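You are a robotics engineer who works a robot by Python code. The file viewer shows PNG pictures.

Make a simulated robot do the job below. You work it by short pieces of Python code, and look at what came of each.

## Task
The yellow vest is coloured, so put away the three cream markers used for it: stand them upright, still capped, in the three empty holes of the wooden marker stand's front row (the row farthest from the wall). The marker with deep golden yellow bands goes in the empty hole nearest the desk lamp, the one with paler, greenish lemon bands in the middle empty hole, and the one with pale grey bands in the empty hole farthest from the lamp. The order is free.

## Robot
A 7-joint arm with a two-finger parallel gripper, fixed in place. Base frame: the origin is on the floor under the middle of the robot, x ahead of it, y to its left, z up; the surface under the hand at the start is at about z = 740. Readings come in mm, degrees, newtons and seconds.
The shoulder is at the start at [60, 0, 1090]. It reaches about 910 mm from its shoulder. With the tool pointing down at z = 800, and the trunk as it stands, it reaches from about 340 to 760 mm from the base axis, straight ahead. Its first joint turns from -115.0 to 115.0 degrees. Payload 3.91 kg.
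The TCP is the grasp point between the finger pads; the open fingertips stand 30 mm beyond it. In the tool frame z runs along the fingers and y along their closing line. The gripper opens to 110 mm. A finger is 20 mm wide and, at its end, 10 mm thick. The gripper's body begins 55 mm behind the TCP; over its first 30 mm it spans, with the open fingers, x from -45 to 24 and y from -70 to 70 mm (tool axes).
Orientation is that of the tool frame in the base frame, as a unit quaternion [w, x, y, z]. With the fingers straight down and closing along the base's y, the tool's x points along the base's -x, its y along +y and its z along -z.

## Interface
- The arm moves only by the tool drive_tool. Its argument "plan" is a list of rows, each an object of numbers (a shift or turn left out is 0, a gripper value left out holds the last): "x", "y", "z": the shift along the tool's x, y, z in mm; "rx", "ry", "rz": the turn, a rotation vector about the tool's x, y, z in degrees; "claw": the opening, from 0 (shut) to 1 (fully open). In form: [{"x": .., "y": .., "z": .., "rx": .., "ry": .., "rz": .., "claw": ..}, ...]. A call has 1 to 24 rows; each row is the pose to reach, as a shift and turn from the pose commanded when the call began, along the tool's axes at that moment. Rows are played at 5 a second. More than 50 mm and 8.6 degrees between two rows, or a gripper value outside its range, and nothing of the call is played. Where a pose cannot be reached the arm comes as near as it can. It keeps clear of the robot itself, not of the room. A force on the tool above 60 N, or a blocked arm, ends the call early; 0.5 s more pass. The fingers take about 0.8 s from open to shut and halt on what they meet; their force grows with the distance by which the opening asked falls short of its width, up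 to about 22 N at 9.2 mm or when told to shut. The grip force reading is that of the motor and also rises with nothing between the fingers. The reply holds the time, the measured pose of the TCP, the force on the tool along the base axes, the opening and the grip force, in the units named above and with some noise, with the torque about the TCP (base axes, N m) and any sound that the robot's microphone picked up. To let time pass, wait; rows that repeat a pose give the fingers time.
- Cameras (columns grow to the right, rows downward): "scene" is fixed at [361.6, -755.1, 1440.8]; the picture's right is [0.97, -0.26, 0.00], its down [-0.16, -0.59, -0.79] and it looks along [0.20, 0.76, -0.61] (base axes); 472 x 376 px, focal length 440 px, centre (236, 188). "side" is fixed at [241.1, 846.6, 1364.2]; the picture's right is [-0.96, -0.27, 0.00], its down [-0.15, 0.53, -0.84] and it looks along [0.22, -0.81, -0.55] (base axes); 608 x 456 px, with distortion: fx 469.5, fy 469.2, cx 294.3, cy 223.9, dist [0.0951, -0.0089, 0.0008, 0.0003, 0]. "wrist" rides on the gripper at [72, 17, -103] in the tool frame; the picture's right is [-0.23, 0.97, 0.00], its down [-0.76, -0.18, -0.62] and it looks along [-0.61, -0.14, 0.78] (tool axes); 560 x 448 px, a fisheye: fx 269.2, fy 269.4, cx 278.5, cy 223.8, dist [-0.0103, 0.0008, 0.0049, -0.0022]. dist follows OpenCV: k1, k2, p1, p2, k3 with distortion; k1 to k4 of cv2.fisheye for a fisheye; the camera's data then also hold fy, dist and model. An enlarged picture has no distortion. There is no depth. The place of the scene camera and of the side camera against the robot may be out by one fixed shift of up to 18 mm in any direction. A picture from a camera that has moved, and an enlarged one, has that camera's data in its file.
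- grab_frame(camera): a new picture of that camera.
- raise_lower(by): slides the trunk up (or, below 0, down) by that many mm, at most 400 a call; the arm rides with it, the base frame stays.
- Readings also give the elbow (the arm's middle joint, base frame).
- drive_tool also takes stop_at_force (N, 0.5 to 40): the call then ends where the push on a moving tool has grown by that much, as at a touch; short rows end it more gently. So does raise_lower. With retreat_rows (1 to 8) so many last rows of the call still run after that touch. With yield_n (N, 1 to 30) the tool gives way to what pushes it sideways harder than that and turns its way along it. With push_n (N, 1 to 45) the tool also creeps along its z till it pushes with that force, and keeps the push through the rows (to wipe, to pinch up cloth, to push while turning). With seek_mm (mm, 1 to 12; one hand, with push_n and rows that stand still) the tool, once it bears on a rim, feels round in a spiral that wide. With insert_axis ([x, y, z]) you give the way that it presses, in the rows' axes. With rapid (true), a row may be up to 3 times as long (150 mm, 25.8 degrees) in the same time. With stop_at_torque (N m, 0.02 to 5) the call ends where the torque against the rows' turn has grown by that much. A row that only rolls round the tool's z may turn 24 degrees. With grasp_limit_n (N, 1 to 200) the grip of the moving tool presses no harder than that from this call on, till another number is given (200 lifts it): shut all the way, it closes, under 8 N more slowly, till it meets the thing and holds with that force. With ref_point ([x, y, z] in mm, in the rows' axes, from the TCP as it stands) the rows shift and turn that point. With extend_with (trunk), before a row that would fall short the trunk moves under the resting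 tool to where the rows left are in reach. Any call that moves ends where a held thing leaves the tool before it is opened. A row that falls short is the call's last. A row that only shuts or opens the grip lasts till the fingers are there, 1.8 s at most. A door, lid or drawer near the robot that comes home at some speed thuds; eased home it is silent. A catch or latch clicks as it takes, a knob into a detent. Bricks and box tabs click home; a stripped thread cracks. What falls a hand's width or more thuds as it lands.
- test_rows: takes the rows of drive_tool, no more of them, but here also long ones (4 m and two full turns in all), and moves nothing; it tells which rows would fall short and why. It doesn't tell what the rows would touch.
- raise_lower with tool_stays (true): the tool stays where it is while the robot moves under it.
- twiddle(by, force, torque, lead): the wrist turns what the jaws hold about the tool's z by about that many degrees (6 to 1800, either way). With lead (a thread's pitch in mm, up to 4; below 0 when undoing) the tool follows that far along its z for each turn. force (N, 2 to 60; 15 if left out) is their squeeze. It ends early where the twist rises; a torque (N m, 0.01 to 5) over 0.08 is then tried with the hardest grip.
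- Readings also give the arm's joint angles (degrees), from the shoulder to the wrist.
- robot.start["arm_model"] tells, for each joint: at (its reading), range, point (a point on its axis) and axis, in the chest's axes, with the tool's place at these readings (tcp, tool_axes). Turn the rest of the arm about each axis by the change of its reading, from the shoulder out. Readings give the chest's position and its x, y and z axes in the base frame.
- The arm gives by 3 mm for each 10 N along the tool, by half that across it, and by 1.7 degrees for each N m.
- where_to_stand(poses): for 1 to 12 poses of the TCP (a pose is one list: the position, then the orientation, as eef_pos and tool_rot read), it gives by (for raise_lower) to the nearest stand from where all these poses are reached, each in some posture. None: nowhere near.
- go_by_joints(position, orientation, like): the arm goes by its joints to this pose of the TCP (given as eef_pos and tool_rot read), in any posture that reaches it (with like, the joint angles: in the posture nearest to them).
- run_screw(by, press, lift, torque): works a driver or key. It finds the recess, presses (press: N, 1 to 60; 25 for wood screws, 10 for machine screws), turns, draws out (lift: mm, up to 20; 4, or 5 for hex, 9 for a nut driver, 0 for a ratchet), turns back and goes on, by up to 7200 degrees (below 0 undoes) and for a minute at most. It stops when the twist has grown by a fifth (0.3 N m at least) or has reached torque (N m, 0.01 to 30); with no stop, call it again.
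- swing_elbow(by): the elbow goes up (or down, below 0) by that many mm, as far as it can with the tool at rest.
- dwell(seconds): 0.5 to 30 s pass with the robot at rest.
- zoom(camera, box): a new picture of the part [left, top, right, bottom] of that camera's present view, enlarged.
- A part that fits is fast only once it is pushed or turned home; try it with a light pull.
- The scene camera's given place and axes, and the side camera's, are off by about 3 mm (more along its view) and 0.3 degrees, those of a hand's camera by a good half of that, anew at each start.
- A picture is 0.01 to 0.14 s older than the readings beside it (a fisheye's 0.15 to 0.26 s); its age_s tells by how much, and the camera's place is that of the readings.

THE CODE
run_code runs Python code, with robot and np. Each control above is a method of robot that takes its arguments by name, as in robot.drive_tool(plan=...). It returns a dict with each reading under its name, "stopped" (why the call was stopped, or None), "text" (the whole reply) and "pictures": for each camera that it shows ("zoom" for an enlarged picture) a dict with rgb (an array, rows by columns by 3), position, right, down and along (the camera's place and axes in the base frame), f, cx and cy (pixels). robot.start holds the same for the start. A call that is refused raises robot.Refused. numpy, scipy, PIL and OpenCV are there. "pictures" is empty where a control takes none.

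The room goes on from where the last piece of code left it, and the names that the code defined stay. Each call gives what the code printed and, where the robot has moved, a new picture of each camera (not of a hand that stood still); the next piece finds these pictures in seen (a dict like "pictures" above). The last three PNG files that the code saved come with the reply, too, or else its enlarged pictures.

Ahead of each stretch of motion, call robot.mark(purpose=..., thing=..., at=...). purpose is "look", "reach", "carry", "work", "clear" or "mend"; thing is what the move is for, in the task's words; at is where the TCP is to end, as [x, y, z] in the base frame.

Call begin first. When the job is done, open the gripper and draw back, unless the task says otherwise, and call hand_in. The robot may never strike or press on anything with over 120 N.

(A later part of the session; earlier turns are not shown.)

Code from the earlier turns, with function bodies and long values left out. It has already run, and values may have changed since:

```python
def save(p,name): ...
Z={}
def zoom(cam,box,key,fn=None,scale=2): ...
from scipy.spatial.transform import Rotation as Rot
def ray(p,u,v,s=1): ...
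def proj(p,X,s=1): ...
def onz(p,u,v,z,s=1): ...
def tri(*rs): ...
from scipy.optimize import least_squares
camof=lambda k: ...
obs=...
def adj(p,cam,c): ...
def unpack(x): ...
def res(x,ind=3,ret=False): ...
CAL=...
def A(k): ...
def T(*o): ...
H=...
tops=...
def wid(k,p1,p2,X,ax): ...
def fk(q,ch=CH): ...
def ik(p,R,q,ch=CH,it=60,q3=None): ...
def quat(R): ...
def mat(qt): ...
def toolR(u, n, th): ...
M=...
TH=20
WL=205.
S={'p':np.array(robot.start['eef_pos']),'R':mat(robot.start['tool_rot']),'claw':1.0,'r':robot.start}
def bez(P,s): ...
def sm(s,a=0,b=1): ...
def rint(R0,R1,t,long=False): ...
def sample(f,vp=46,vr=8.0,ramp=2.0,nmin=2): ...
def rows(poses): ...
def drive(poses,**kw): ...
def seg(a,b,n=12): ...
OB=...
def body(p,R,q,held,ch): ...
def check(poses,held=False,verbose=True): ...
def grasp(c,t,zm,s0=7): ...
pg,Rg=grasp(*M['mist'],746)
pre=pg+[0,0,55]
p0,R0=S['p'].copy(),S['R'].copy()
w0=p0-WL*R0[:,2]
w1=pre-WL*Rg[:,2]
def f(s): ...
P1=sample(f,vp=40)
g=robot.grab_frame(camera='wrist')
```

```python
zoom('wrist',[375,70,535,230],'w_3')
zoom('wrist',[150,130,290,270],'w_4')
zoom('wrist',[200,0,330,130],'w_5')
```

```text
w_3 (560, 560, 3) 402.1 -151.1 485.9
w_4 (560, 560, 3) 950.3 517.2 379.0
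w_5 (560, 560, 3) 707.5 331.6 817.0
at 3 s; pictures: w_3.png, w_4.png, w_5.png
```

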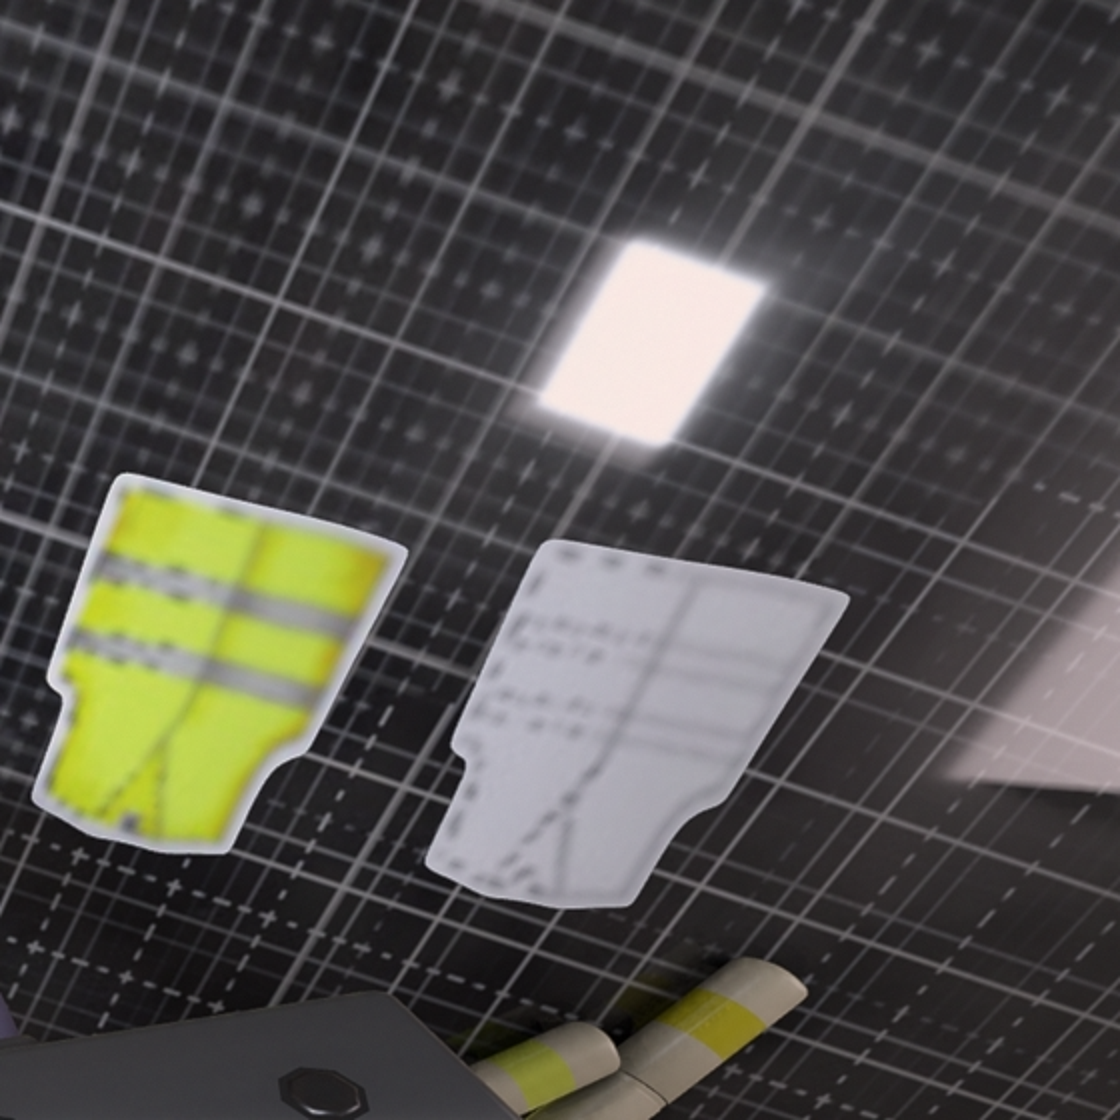

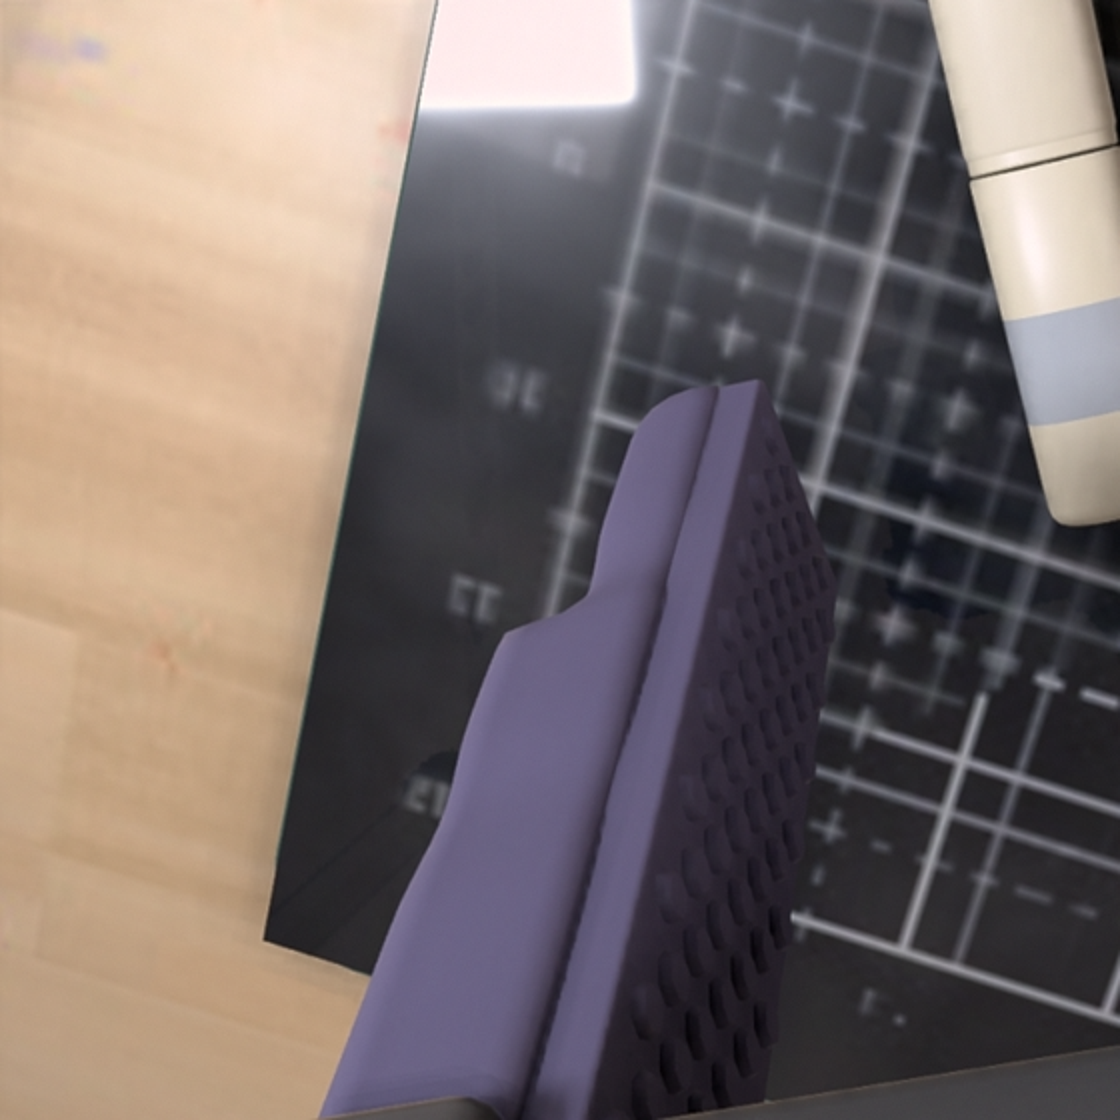

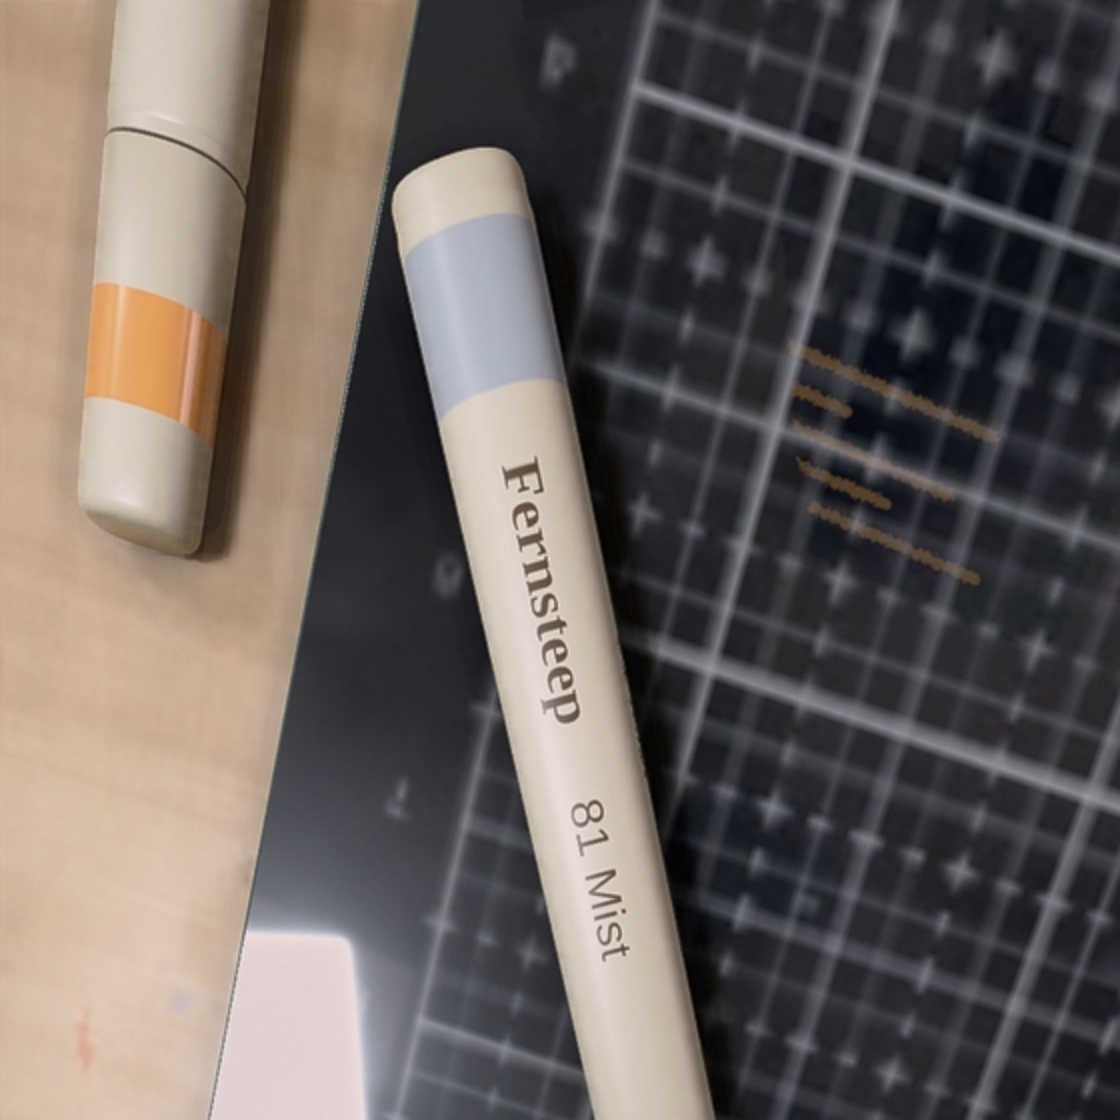

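```python
w=robot.start['pictures']['wrist'];Rs=mat(robot.start['tool_rot'])
def camR(p): 
    return Rot.from_matrix(np.c_[p['right'],p['down'],p['along']]).as_matrix()
Rct=Rs.T@camR(w); tct=Rs.T@(w['position']-np.array(robot.start['eef_pos']))
print(tct,Rct.round(3).tolist())
w=seen['wrist'];Rs=mat(S['r']['tool_rot']);Rct2=Rs.T@camR(w);tct2=Rs.T@(w['position']-np.array(S['r']['eef_pos']));print(tct2,Rct2.round(3).tolist(),w['position'],Z['w_2']['position'])
Rct=Rot.from_matrix([Rct,Rct2]).mean().as_matrix();tct=(tct+tct2)/2
def toolof(p):
    R=camR(p)@Rct.T;return np.array(p['position'])-R@tct,R
print(toolof(Z['w_2'])[0])
def adj(p,cam,c):
    sh,rv=c[cam]
    if cam=='wrist': Rt=toolof(p)[1];sh=Rt@sh;rv=Rt@rv
    R=Rot.from_rotvec(np.radians(rv)).as_matrix()
    q=dict(p); q['position']=np.array(p['position'])+sh
    for a in('right','down','along'): q[a]=R@np.array(p[a])
    return q
obs['v1']+=[('w_3',408,548)];obs['v2']+=[('w_3',120,475),('sc_2',19,496)];obs['v3']+=[('w_3',849,596)]
obs['matc2']+=[('w_4',264,939),('si_2',201,338)]
obs['v4']=[('w_3',34,799),('w_y',448,910),('sc_2',304,427)]
obs['g10']=[('w_2',94,564),('w_4',598,415),('si_2',600,523)][:2]+[('sc_2',622,688)][:0]
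del obs['g10']
obs['g2']=[('w_4',904,948),('si_2',155,680)]
names=list(obs)
tp,tR=toolof(Z['w_2'])
fixed=[('si_f',564,811,[413.4,11+64,934.5]),('si_f',729,497,[413.4,11-55,934.5]),('sc_f',470,715,[413.4,11-64,934.5])]
padobs=[('w_2',810,405,[9.7,19.1,30]),('w_2',261,524,[9.7,-19.1,30]),('w_2',341,728,[-9.7,-19.1,30]),('sc_2',351,332,[9.7,19.1,30]),('sc_2',416,328,[-9.7,19.1,30]),('si_2',660,313,[9.7,-19.1,30])]
for k,u,v,X in padobs: print(k,proj(Z[k],tp+tR@X,2)-[u,v])
fixed+=[(k,u,v,tp+tR@X) for k,u,v,X in padobs]
def res(x,ind=3):
    c=unpack(x); used={k for n in names for k,_,_ in obs[n]}|{f[0] for f in fixed}
    P={k:adj(Z[k],camof(k),c) for k in used}
    r=[];X=x[21:].reshape(-1,3)
    for n,Xi in zip(names,X):
        for k,u,v in obs[n]: r+=list((proj(P[k],Xi,2)-[u,v])/(1.2+ (P[k]['f']/600 if k[0]=='w' else 0)))
    for k,u,v,Xi in fixed: r+=list((proj(P[k],Xi,2)-[u,v])/(6 if k[0]!='w' else 7))
    r+=list(x[0:3]/12)+list(x[3:6]/ind)+list(x[6:9]/.25)+list(x[9:12]/ind)+list(x[12:15]/.25)+list(x[15:18]/1.3)+list(x[18:21]/.15)
    return np.array(r)
def BA():
    global CAL,XP
    X0=np.array([tri(*[ray(Z[k],u,v,2) for k,u,v in obs[n]])[0] for n in names])
    s=least_squares(res,np.r_[np.zeros(21),X0.ravel()],args=(2.5,),loss='soft_l1');CAL=unpack(s.x);XP=dict(zip(names,s.x[21:].reshape(-1,3)))
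    print(s.cost,{k:(a.round(2).tolist(),b.round(2).tolist()) for k,(a,b) in CAL.items()})
    for n,Xi in XP.items(): print(n,Xi,[ (proj(A(k),Xi,2)-[u,v]).round(0).tolist() for k,u,v in obs[n]])
    for k,u,v,Xi in fixed: print(k,proj(A(k),Xi,2)-[u,v])
BA()
for z in (750,751,752):
  print(z,[ (onz(A(k),*a,z,2)+onz(A(k),*b,z,2))/2 for k,a,b in [('w_2',(480,318),(637,282)),('w_g',(515,877),(594,829)),('w_5',(441,420),(568,384)),('w_t',(430,803),(667,627))]],onz(A('w_2'),636,668,z,2))
```

```text
[  73.1   16.7 -102.6] [[-0.227, -0.762, -0.607], [0.974, -0.177, -0.142], [0.001, -0.623, 0.782]]
[  72.6   17.5 -101.6] [[-0.227, -0.763, -0.605], [0.974, -0.178, -0.141], [-0.0, -0.622, 0.783]] [479.7 201.3 955.5] [479.7 201.3 955.5]
[516.9 202.9 834.5]
w_2 [-35.1  32.8]
w_2 [ 6.9 22.3]
w_2 [ 2.3 29.3]
sc_2 [-6.8 31.7]
sc_2 [-8.5 29.7]
si_2 [51.2 63.9]
27.423404499333245 {'scene': ([-2.66, 1.45, -7.82], [-0.01, 0.0, -0.03]), 'side': ([-6.23, 3.64, -3.15], [0.24, 0.05, -0.12]), 'wrist': ([-2.86, -1.57, 1.9], [-0.25, -0.08, 0.1])}
matc [252.  123.3 744.9] [[1.0, 1.0], [1.0, -0.0]]
matc2 [607.8 123.6 744.9] [[3.0, -1.0], [0.0, -3.0], [1.0, -0.0], [0.0, 1.0]]
bead [531.7 383.6 747.6] [[-1.0, 1.0], [0.0, 0.0], [1.0, -0.0], [-0.0, -0.0]]
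v1 [411.3 324.7 746.4] [[0.0, 0.0], [1.0, -0.0], [-1.0, -0.0]]
v2 [415.2 260.  746. ] [[2.0, 0.0], [3.0, -0.0], [0.0, 0.0], [-1.0, -3.0], [0.0, -0.0]]
v3 [393.7 415.4 746.1] [[-1.0, 0.0], [1.0, -0.0], [-2.0, -0.0], [-1.0, -1.0]]
A [ 553.5 -324.5  740.7] [[0.0, -0.0], [1.0, -1.0], [-0.0, 1.0], [-0.0, 1.0]]
B [ 553.8 -175.4  740.9] [[-1.0, 0.0], [0.0, 1.0], [-1.0, -1.0]]
C [ 677.5 -175.4  740.3] [[-1.0, -0.0], [-2.0, 0.0], [-0.0, -0.0], [-0.0, 1.0]]
D [ 677.3 -325.   740.4] [[0.0, 1.0], [1.0, 0.0], [-0.0, -0.0], [-0.0, -1.0]]
pen [ 453.2 -358.8  742. ] [[0.0, -0.0], [-0.0, 0.0], [-1.0, -1.0]]
sty [ 476.5 -329.8  742.3] [[0.0, -0.0], [-0.0, 0.0], [-1.0, 1.0]]
s1 [ 303.8 -303.4  737. ] [[0.0, -0.0], [0.0, 0.0]]
s2 [ 318.2 -372.4  736.6] [[-0.0, 0.0], [-1.0, -0.0]]
s3 [ 274.2 -382.8  736. ] [[-0.0, 0.0], [-0.0, -0.0]]
s4 [ 260.1 -315.4  736. ] [[-0.0, 0.0], [-0.0, -0.0]]
st1 [ 696.5 -394.5  789.7] [[0.0, -0.0], [0.0, 0.0]]
st2 [ 696.3 -147.2  790.5] [[-0.0, 0.0], [-0.0, -0.0]]
spot [286.6 -20.3 738.1] [[0.0, -0.0], [0.0, 1.0]]
v4 [485.2 272.5 745.2] [[-1.0, 2.0], [1.0, 2.0], [-1.0, 0.0]]
g2 [582.5 199.3 745. ] [[0.0, -2.0], [-0.0, -0.0]]
si_f [ 0.7 -1.1]
si_f [-3.6 -0.6]
sc_f [4.  1.7]
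w_2 [-23.9   1. ]
w_2 [ 5.6 -3.9]
w_2 [3.2 9.5]
sc_2 [1.9 3.7]
sc_2 [0.3 1.9]
si_2 [ 6.5 -4.7]
750 [array([491.2, 188.9, 750. ]), array([493. , 189.9, 750. ]), array([412.3, 143.6, 750. ]), array([415.3, 145. , 750. ])] [523.7 207.6 750. ]
751 [array([491.1, 189. , 751. ]), array([492.5, 189.4, 751. ]), array([412.7, 143.9, 751. ]), array([415.1, 144.6, 751. ])] [523.5 207.6 751. ]
752 [array([491.1, 189. , 752. ]), array([492. , 188.9, 752. ]), array([413. , 144.2, 752. ]), array([414.8, 144.2, 752. ])] [523.3 207.5 752. ]
at 3 s; pictures: none, as the robot has not moved
```

```python
tct=mat(robot.start['tool_rot']).T@(robot.start['pictures']['wrist']['position']-np.array(robot.start['eef_pos']))
M['mist']=(np.array([523.0,207.3,751]),np.array([413.5,144.2,751]))
pg,Rg=grasp(*M['mist'],745.0,s0=8)
p0,R0=S['p'].copy(),S['R'].copy()
def line(p1,R1=None,claw=None,**kw):
    p0,R0=S['p'].copy(),S['R'].copy();R1=R0 if R1 is None else R1
    return sample(lambda s:(p0+(np.array(p1)-p0)*s,rint(R0,R1,s),claw),**kw)
robot.mark(purpose='reach',thing='marker with pale grey bands',at=pg.round(1).tolist())
r=drive(line(pg,Rg,30/110,vp=12,ramp=1.5),stop_at_force=4)
zoom('side',[205,250,285,315],'si_2');zoom('wrist',[210,110,350,250],'w_6');zoom('scene',[170,140,230,190],'sc_3')
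```

```text
time_s: 5.9
eef_pos: [516.3, 205.5, 778.5]
tool_rot: [-0.169, -0.253, 0.951, -0.045]
ft_force: [-0.6, 0.7, 1.6]
ft_torque: [0.06, 0.01, 0.02]
finger_gap: 30.4
grip_force: 0.0
joint angles: [-24.3, 66.2, 1.0, 81.0, -3.3, 52.9, -2.5]
elbow: [396.9, 152.6, 1213.1]
joints allow a turn about the tool's z of: [220.0, -210.0]
trunk travel left (down, up): [-675.0, 315.0]
chest position: [-0.4, -0.8, 1090.3]
chest axes: [[1.0, -0.0002, -0.0001], [0.0002, 1.0, -0.0001], [0.0001, 0.0001, 1.0]]
stopped in row 7: the force on the tool changed by as much as was asked; the commanded pose now lies on the row's line, as far along as the tool got
err [-0.5  1.8  1.9] [-0.1  0.1 -0.2]
si_2 (454, 608, 3) 3295.3 648.9 -182.9
w_6 (560, 560, 3) 983.7 273.6 458.2
sc_3 (376, 472, 3) 3309.0 506.7 361.0
at 6 s; pictures: scene, wrist, side, si_2.png, w_6.png, sc_3.png
```

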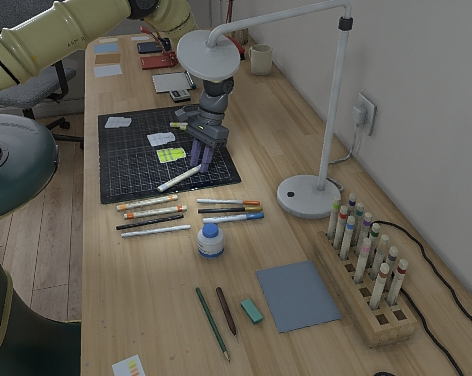

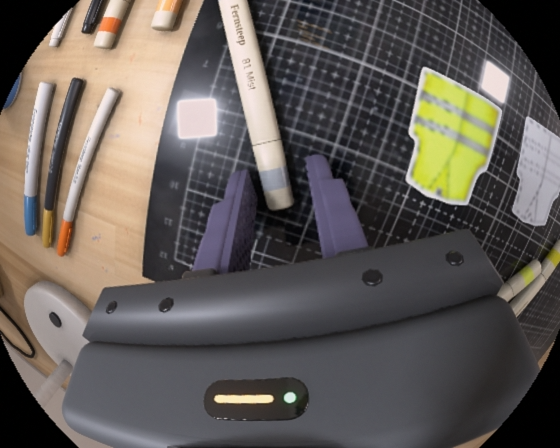

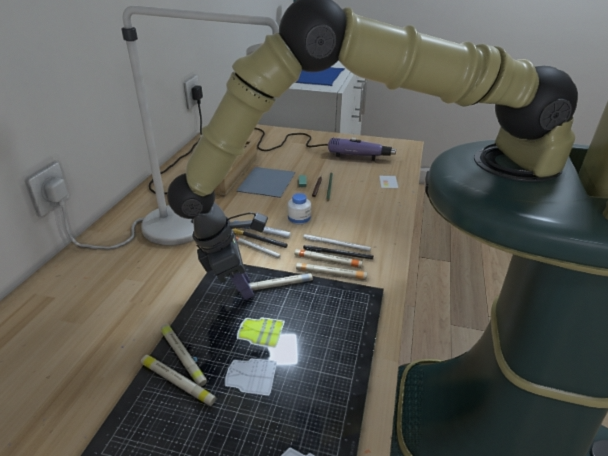

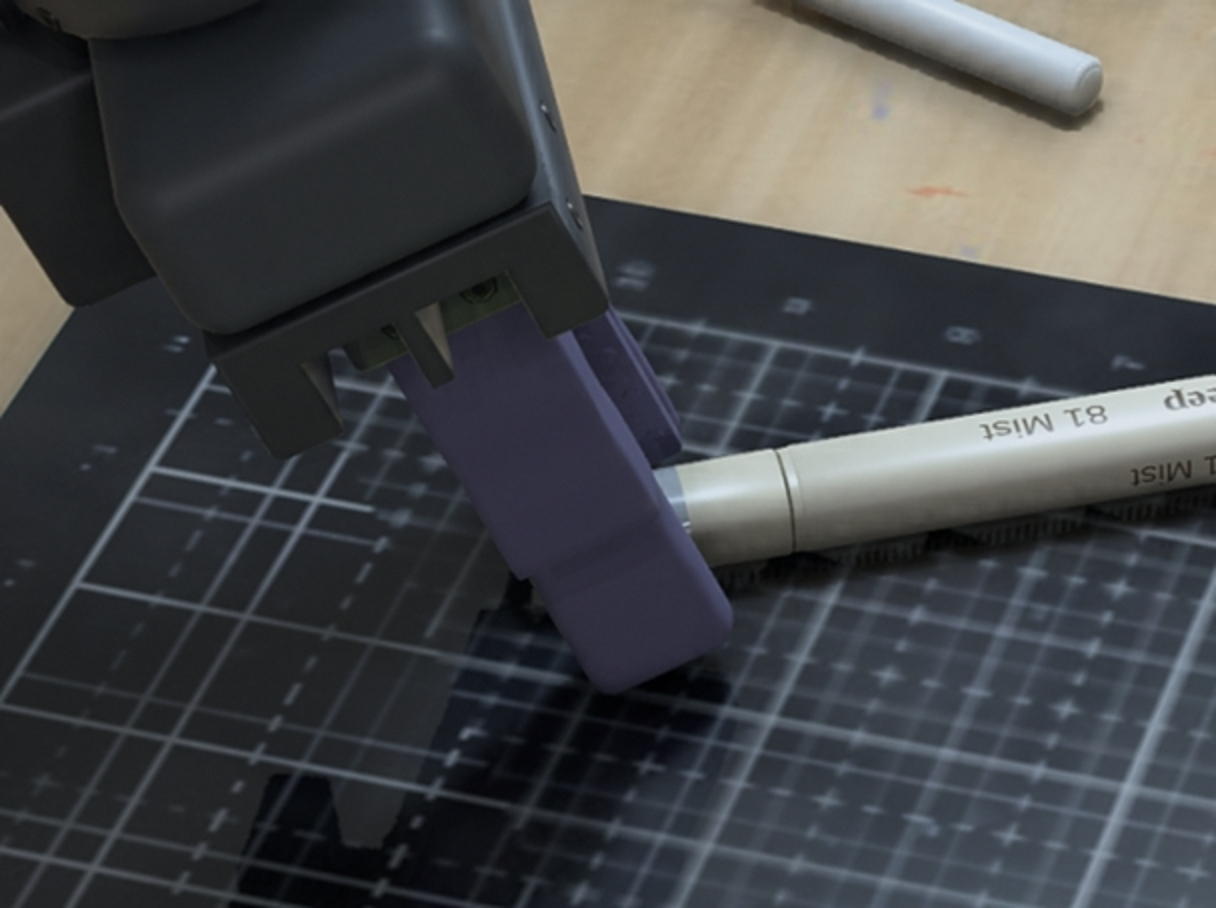

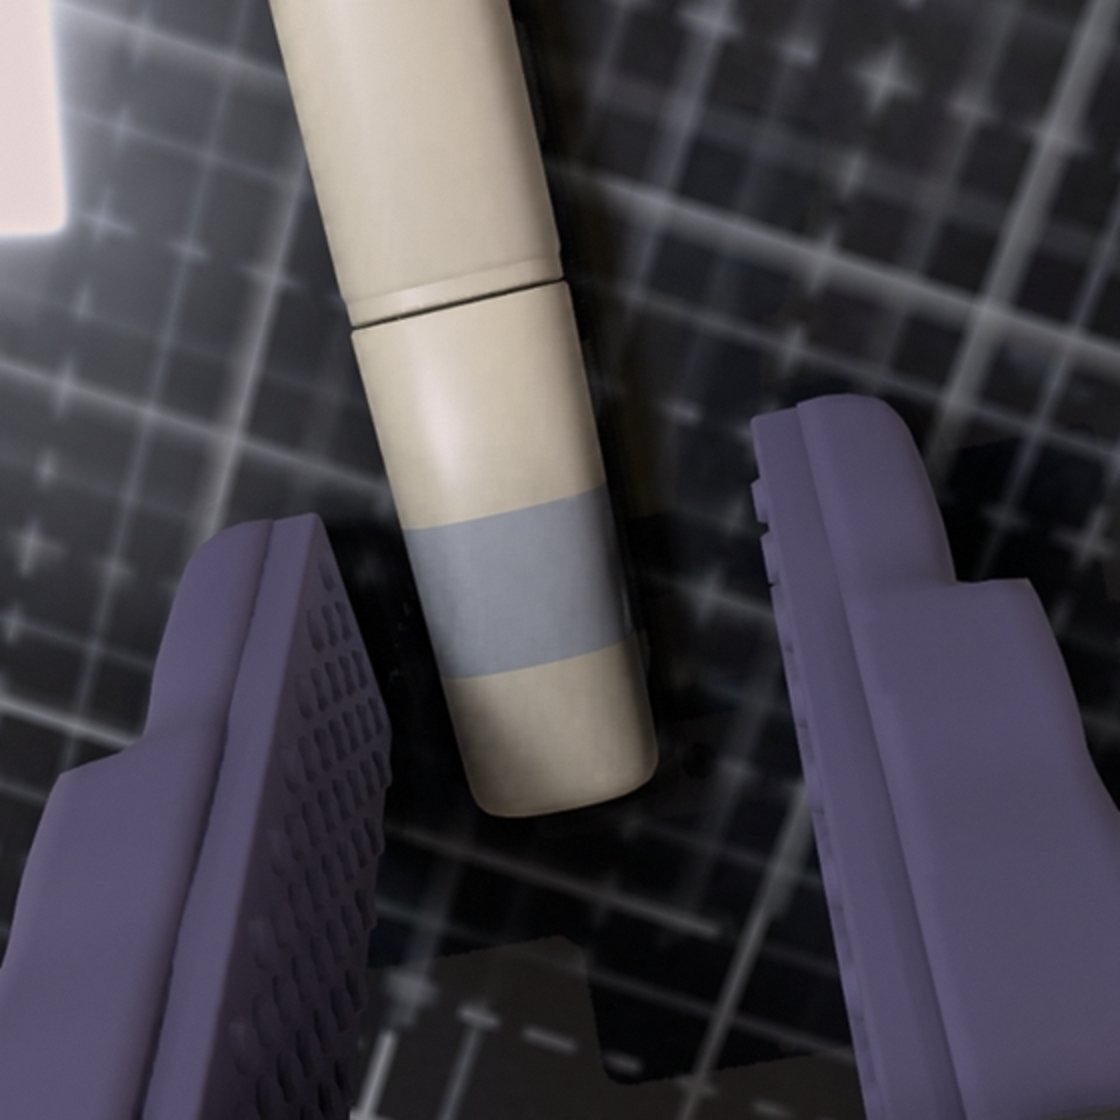

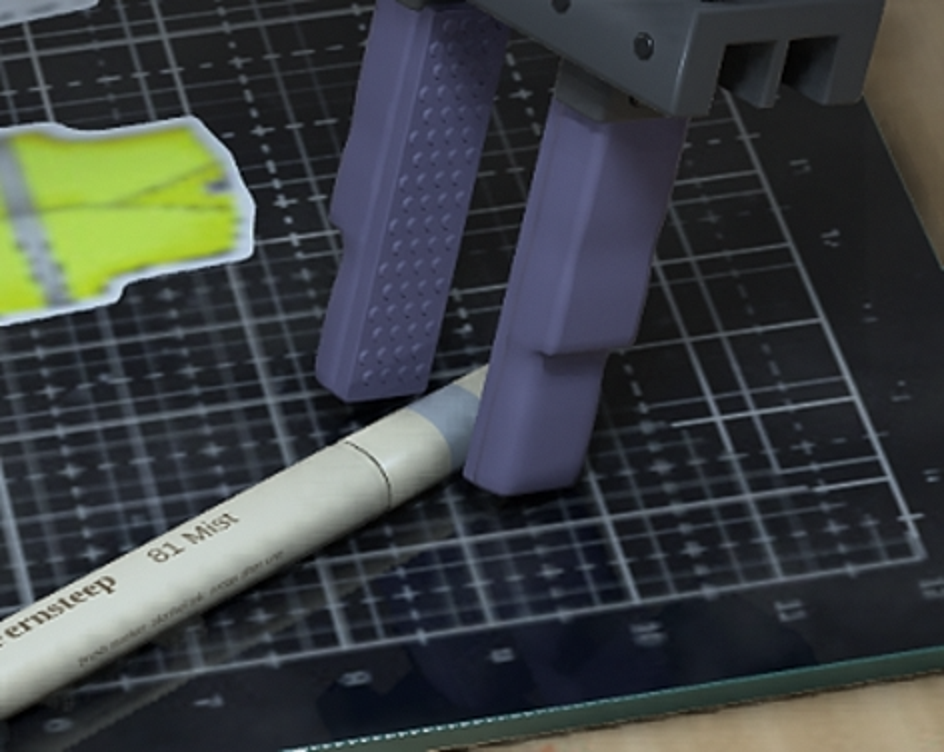

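```python
def intool(k):
    p=A(k);tp,tR=toolof(Z[k]);q=dict(p);q['position']=tR.T@(p['position']-tp)
    for a in('right','down','along'):q[a]=tR.T@p[a]
    return q
t=np.radians(TH);UT=np.array([np.cos(t),0,np.sin(t)]);NT=np.array([np.sin(t),0,-np.cos(t)]);CT=np.array([-10,0,30.])
def onm(q,u,v,h):
    o,d=ray(q,u,v,2);X=o+d*((h-(o-CT)@NT)/(d@NT));return np.array([(X-CT)@UT,X[1],h])
q=intool('w_6');print(toolof(Z['w_6'])[0])
print('pads',[ray(q,*a,2)[0]+ray(q,*a,2)[1]*(30-q['position'][2])/ray(q,*a,2)[1][2] for a in[(753,419),(316,514),(391,730)]])
for h in(3,4,5,6):
    print(h,[onm(q,*a,h) for a in[(352,330),(567,280),(402,530),(606,484),(575,807)]])
print(seen['wrist']['position'],Z['w_6']['position'])
```

```text
[516.6 206.1 778.4]
pads [array([ 9.3, 16.3, 30. ]), array([  9.3, -16. ,  30. ]), array([-10. , -15.8,  30. ])]
3 [array([ 30.1, -10.8,   3. ]), array([30.1,  5.2,  3. ]), array([ 15.4, -10.7,   3. ]), array([15.5,  4.9,  3. ]), array([-8.2, -2.5,  3. ])]
4 [array([ 30.1, -10.6,   4. ]), array([30.1,  5.2,  4. ]), array([ 15.5, -10.5,   4. ]), array([15.6,  5. ,  4. ]), array([-7.9, -2.4,  4. ])]
5 [array([ 30.1, -10.5,   5. ]), array([30.1,  5.3,  5. ]), array([ 15.6, -10.3,   5. ]), array([15.7,  5.1,  5. ]), array([-7.7, -2.3,  5. ])]
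6 [array([ 30.1, -10.3,   6. ]), array([30.1,  5.4,  6. ]), array([ 15.7, -10.2,   6. ]), array([15.8,  5.1,  6. ]), array([-7.4, -2.2,  6. ])]
[479.5 204.2 899.9] [479.5 204.2 899.9]
at 6 s; pictures: none, as the robot has not moved
```

```python
S['p']=pg+[0,0,1.9];S['R']=Rg
p1=S['p']+Rg@np.array([0,-2.0,0])+[0,0,0.1]
r=drive([(p1,Rg,24/110),(p1,Rg,0.0)])
zoom('wrist',[210,110,350,250],'w_6')
```

```text
time_s: 6.6
eef_pos: [517.4, 203.4, 777.2]
tool_rot: [-0.17, -0.253, 0.951, -0.045]
ft_force: [-0.9, 1.6, 3.7]
ft_torque: [0.01, 0.02, 0.01]
finger_gap: 13.7
grip_force: 21.8
joint angles: [-24.0, 66.3, 1.0, 80.8, -3.3, 53.0, -2.7]
elbow: [397.9, 151.9, 1211.9]
joints allow a turn about the tool's z of: [220.0, -210.0]
trunk travel left (down, up): [-675.0, 315.0]
chest position: [-0.6, -0.7, 1090.3]
chest axes: [[1.0, -0.0002, 0.0002], [0.0002, 1.0, -0.0002], [-0.0002, 0.0002, 1.0]]
err [-0.4  1.4 -1.4] [-0.1  0.2 -0.2]
w_6 (560, 560, 3) 983.7 273.6 458.2
at 7 s; pictures: scene, wrist, side, w_6.png
```

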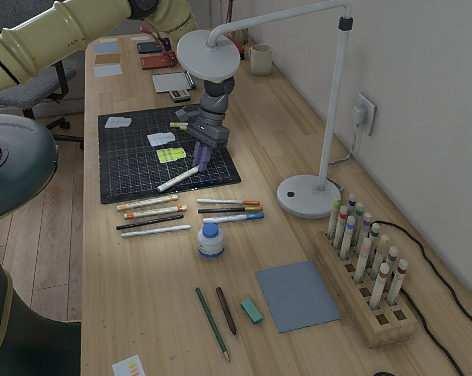

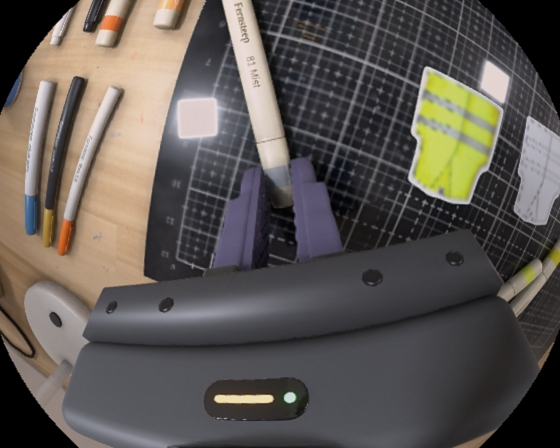

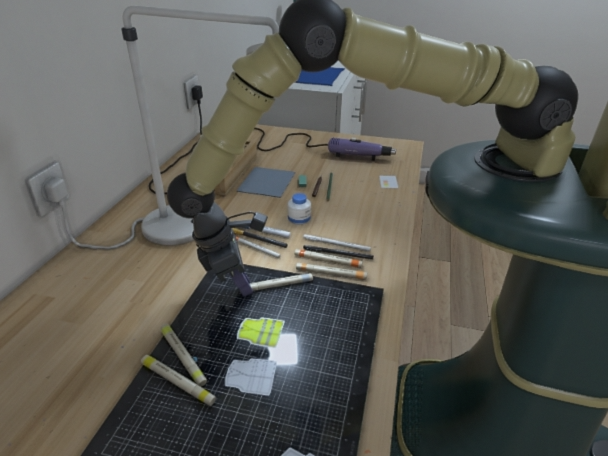

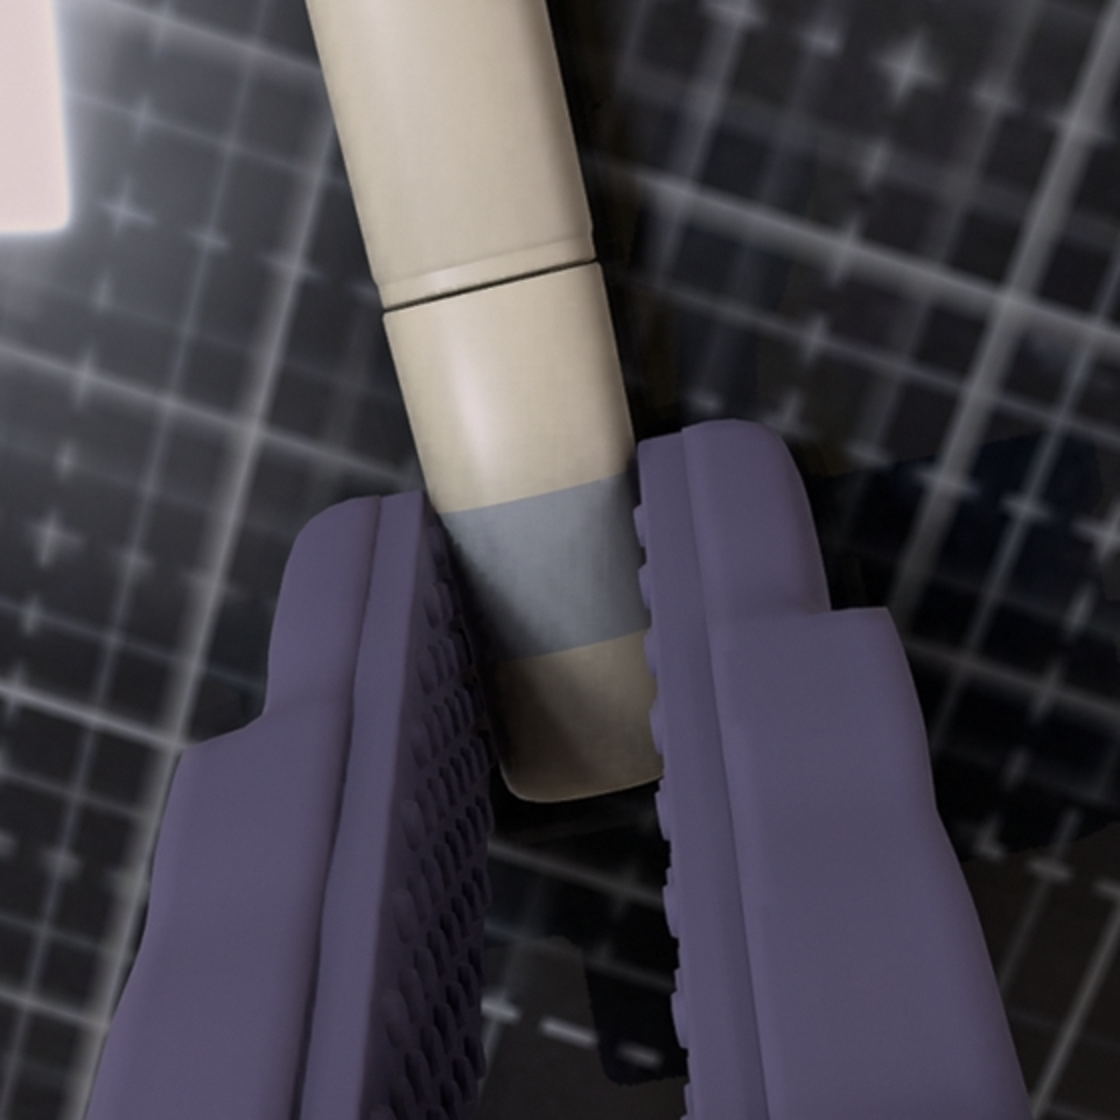

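```python
robot.mark(purpose='carry',thing='marker with pale grey bands',at=[697,-375,888])
r=drive(line(S['p']+[-6,-3,55],claw=0.0,vp=22,ramp=1.5))
zoom('side',[215,235,335,300],'si_2');zoom('wrist',[180,0,390,220],'w_6');zoom('scene',[150,125,225,185],'sc_3')
```

```text
time_s: 8.1
eef_pos: [513.5, 198.9, 830.6]
tool_rot: [-0.17, -0.253, 0.952, -0.045]
ft_force: [-0.1, 1.0, 0.4]
ft_torque: [0.03, 0.0, 0.01]
finger_gap: 13.7
grip_force: 22.4
joint angles: [-23.8, 59.5, 1.1, 85.1, -3.3, 55.6, -2.9]
elbow: [381.7, 142.8, 1257.4]
joints allow a turn about the tool's z of: [220.0, -210.0]
trunk travel left (down, up): [-675.0, 315.0]
chest position: [-0.3, -0.9, 1090.3]
chest axes: [[1.0, -0.0002, -0.0002], [0.0002, 1.0, 0.0], [0.0002, 0.0, 1.0]]
err [ 1.7 -0.1 -3. ] [-0.1  0.2 -0.2]
si_2 (454, 608, 3) 2383.0 401.3 6.3
w_6 (560, 560, 3) 468.0 260.8 566.4
sc_3 (376, 472, 3) 2757.5 539.9 394.8
at 8 s; pictures: scene, wrist, side, si_2.png, w_6.png, sc_3.png
```

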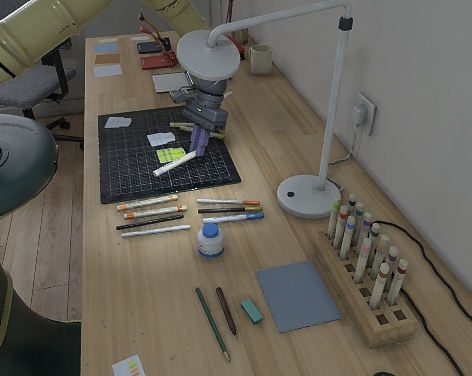

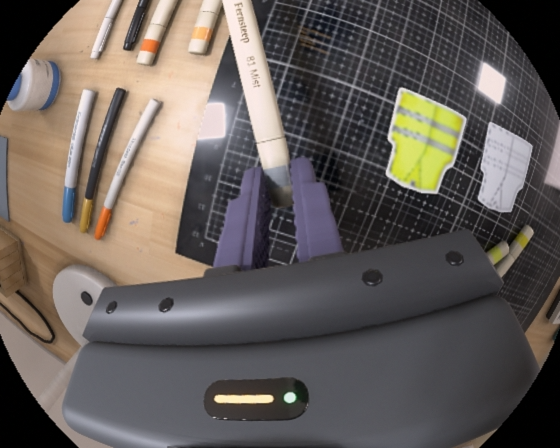

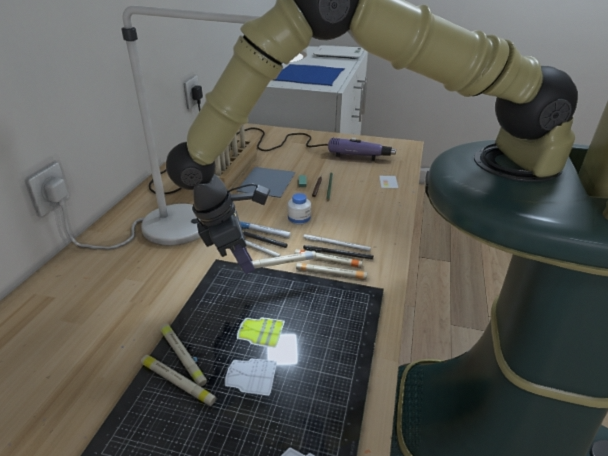

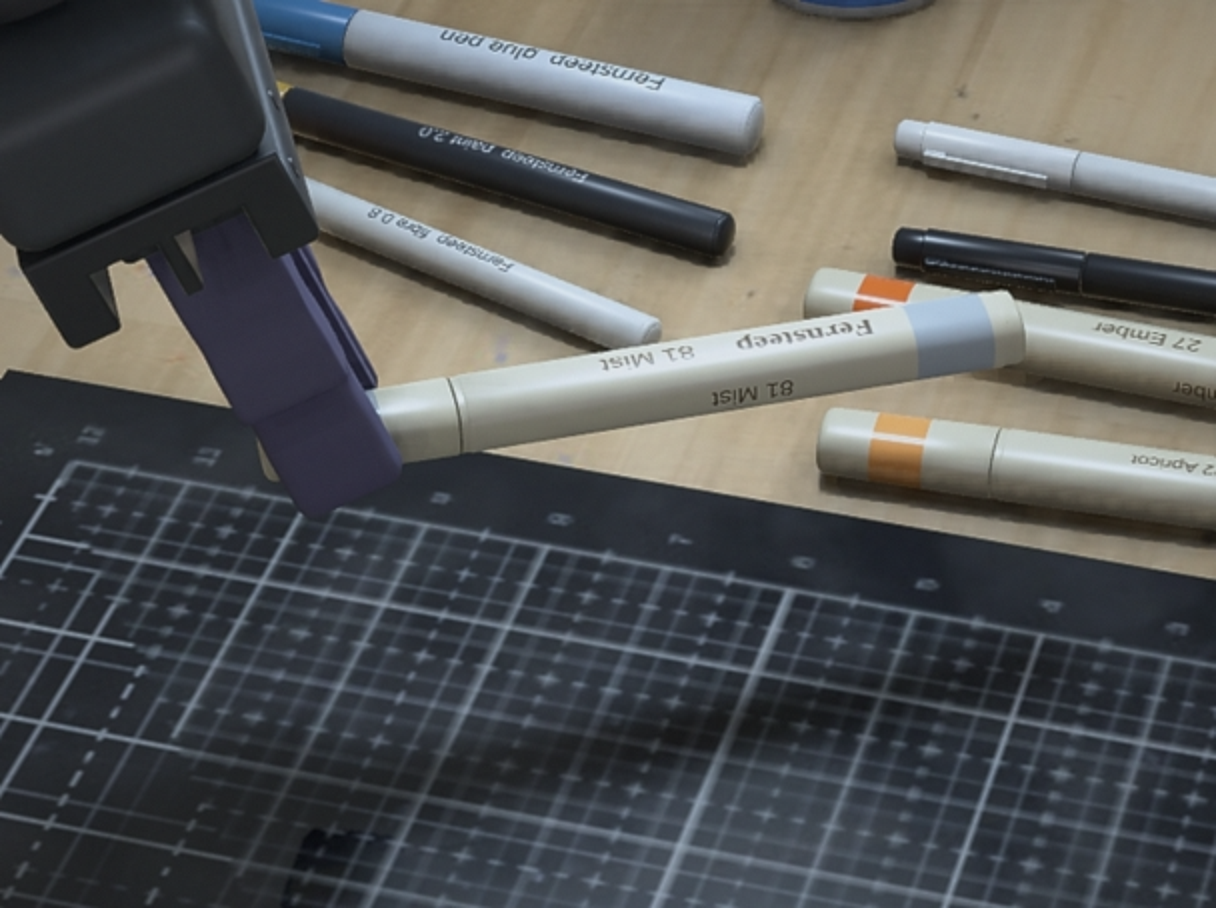

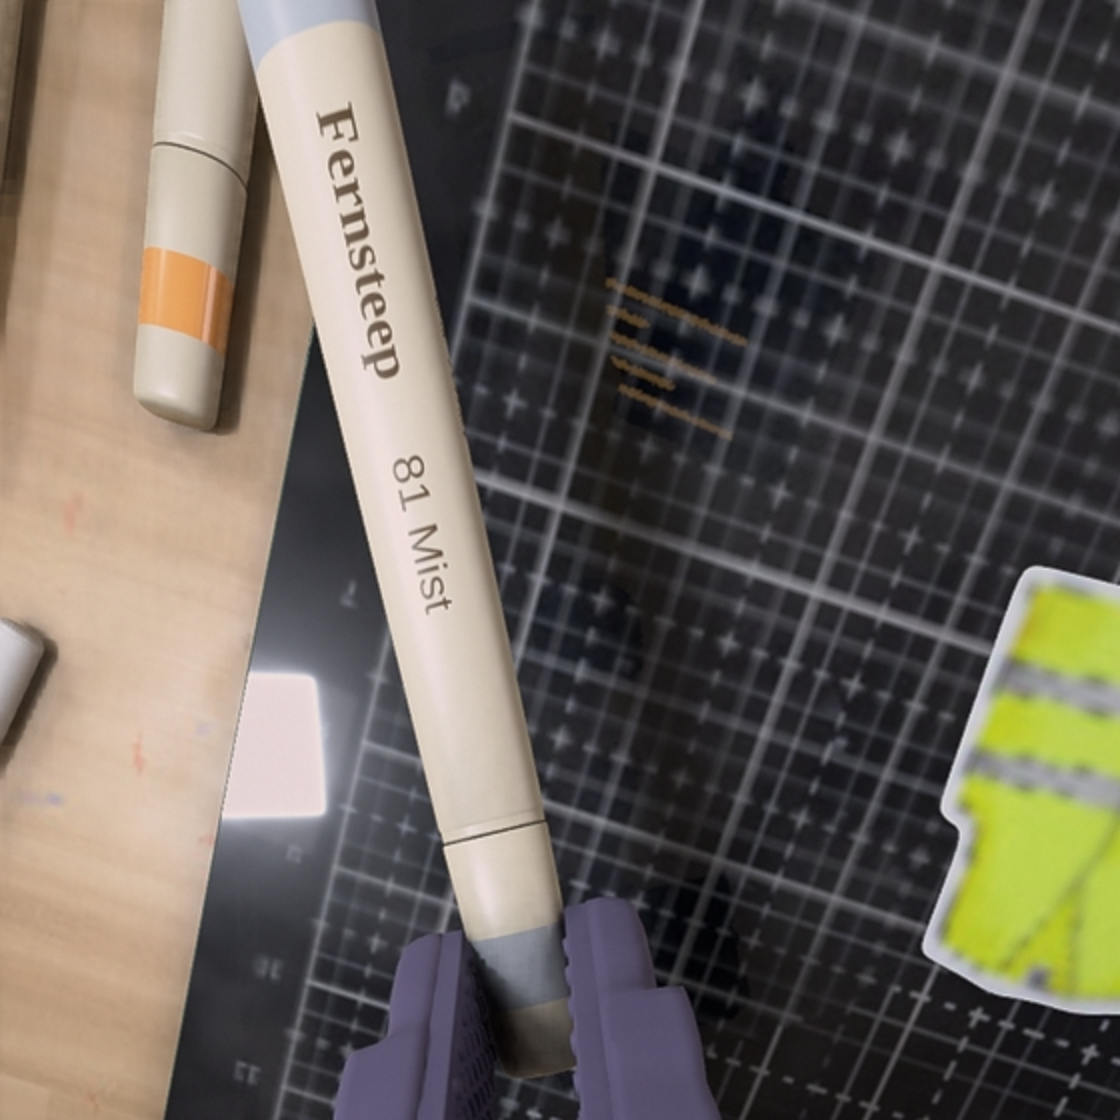

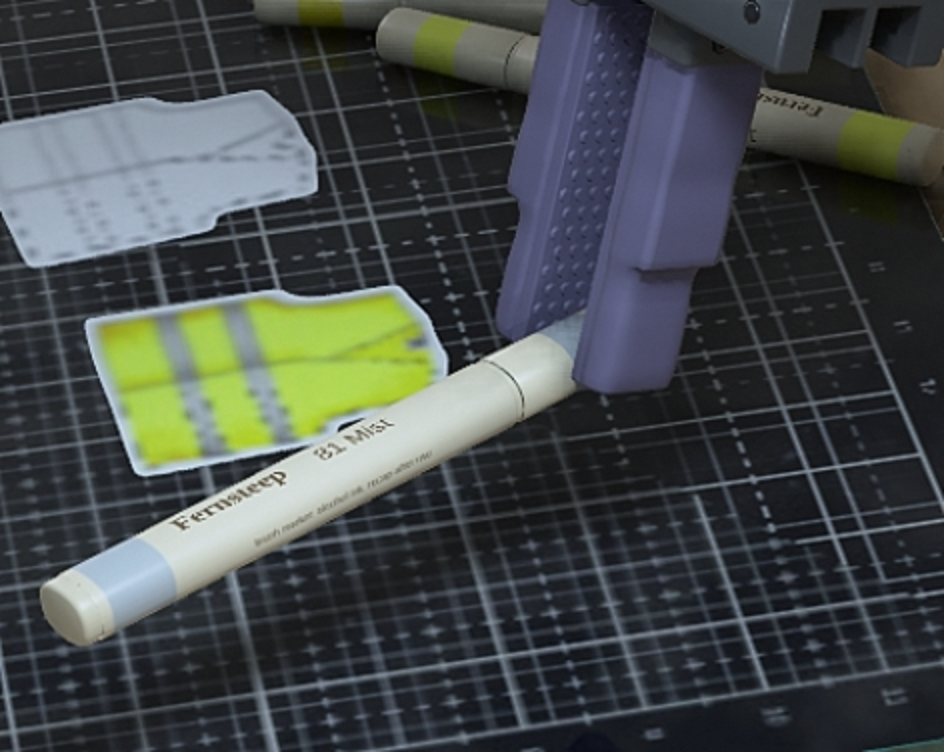

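```python
tp,tR=toolof(Z['w_6']);print(tp,S['p'])
def T3(*o):
    X,e=T(*o);Y=tR.T@(X-tp);return X,e,np.array([(Y-CT)@UT,Y[1],(Y-CT)@NT])
print('seam',T3(('si_2',455,415),('sc_3',503,391),('w_6',494,832)))
print('band',T3(('si_2',911,342),('sc_3',155,570),('w_6',319,48)))
print('tail',T3(('si_2',1016,326),('sc_3',67,612)))
q=intool('w_6')
print([onm(q,*a,5) for a in[(444,845),(545,820),(258,70),(381,26)]])
zt=790.2
for k,v in H.items():
    P=np.array([onz(A('sc_h'),u,w,zt,2) for u,w in v]); print(k,P.mean(0))
for k in ('blue','pink','brown'): a,b=tops[k];print(k,T(('sc_h2',*a),('si_h',*b)))
Rp=toolR([0,0,-1],[-1,0,0],TH)
def place(x,y,ztail,h=5,s=141): 
    return np.array([x,y,ztail])-Rp@(CT+h*NT+s*UT)
hov=place(718.5,-375.5,802)
p0,R0=S['p'].copy(),S['R'].copy()
w0=p0-WL*R0[:,2];w1=hov-WL*Rp[:,2]
def f(s):
    R=rint(R0,Rp,sm(s,0.0,0.85));w=bez([w0,w0+[-170,-10,30],[290,-20,1060],[330,-330,1040],w1+[-90,0,15],w1],s)
    return w+WL*R[:,2],R,0.0
P2=sample(f,vp=44);check(P2,held=True);print(len(P2),hov)
```

```text
[512.7 199.6 830.6] [511.8 199.  833.6]
seam (array([485.6, 183.9, 804.6]), array([0.3, 0.7, 0.6]), array([30.5, -0.2,  5.5]))
band (array([408.1, 139.2, 805.2]), array([0.9, 1.3, 1.4]), array([119.9,  -0.5,   5.9]))
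tail (array([390.4, 129.7, 804.8]), array([0.8, 0.8]), array([140. ,   0.1,   5.5]))
[array([30.8, -7.9,  5. ]), array([31. ,  7.6,  5. ]), array([122.1,  -8.3,   5. ]), array([122.1,   7.3,   5. ])]
h8 [ 719.1 -375.8  790.2]
h6 [ 719.2 -315.2  790.2]
h4 [ 718.7 -254.8  790.2]
blue (array([ 718.6, -224.8,  893.5]), array([0.4, 0.4]))
pink (array([ 718.7, -284.9,  893.2]), array([0.4, 0.4]))
brown (array([ 718.2, -344.2,  893.4]), array([0.4, 0.4]))
0 [501. 198. 835.] [-24.  58.   1.  88.  -3.  54.  -2.] 0.0 (101, 'lamphead', 'fore') low 801
1 [471. 191. 840.] [-25.  54.   1.  97.  -3.  48.  -1.] 0.0 (109, 'lamphead', 'fore') low 803
2 [435. 168. 843.] [-25.  49.   0. 110.  -4.  37.  -0.] 0.0 (101, 'lamphead', 'fore') low 798
3 [414. 132. 843.] [-24.  45.  -2. 122.  -5.  23.   0.] 0.0 (82, 'lamphead', 'fore') low 784
4 [408.  91. 844.] [-21.  42.  -5. 131.  -6.   8.  -1.] 0.0 (60, 'lamphead', 'fore') low 769
5 [412.  49. 846.] [-16.  41.  -7. 137.  -8.  -4.  -3.] 0.0 (43, 'lamphead', 'fore') low 756
6 [422.   8. 851.] [ -9.  41.  -8. 140. -12. -15.  -5.] 0.0 (32, 'lamphead', 'fore') low 748
7 [435. -32. 857.] [ -0.  41.  -7. 142. -16. -24.  -6.] 0.0 (33, 'lamphead', 'fore') low 743
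8 [451. -70. 866.] [  8.  41.  -7. 142. -21. -31.  -7.] 0.0 (14, 'glue', 'marker') low 742
9 [ 467. -108.  876.] [ 16.  41.  -6. 140. -27. -36.  -6.] 0.0 (11, 'glue', 'marker') low 744
10 [ 485. -144.  887.] [ 23.  42.  -4. 137. -33. -40.  -4.] 0.0 (36, 'glue', 'marker') low 750
11 [ 503. -181.  899.] [ 30.  43.  -3. 133. -39. -43.  -1.] 0.0 (69, 'glue', 'marker') low 758
12 [ 522. -216.  912.] [ 35.  44.  -1. 128. -44. -46.   2.] 0.0 (106, 'glue', 'marker') low 768
13 [ 541. -251.  926.] [ 40.  46.   0. 123. -48. -48.   6.] 0.0 (141, 'markers', 'marker') low 780
14 [ 562. -286.  939.] [ 43.  48.   1. 117. -51. -50.  11.] 0.0 (120, 'markers', 'marker') low 793
15 [ 586. -319.  950.] [ 45.  50.   3. 109. -53. -51.  15.] 0.0 (97, 'markers', 'marker') low 805
16 [ 615. -349.  956.] [ 47.  54.   4. 101. -55. -50.  20.] 0.0 (63, 'markers', 'marker') low 812
17 [ 651. -370.  951.] [ 46.  58.   5.  91. -58. -47.  26.] 0.0 (33, 'markers', 'marker') low 807
18 [ 682. -375.  946.] [ 44.  61.   5.  83. -60. -43.  30.] 0.0 (18, 'markers', 'marker') low 802
19 [ 692. -376.  944.] [ 44.  62.   5.  81. -61. -42.  31.] 0.0 (17, 'markers', 'marker') low 800
{'lamphead': (32, 'fore', 6), 'lamparm': (86, 'fore', 7), 'pole': (227, 'body', 0), 'glue': (11, 'marker', 9), 'lampbase': (193, 'body', 0), 'markers': (17, 'marker', 19)}
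20 [ 691.9 -375.5  943.9]
at 8 s; pictures: none, as the robot has not moved
```

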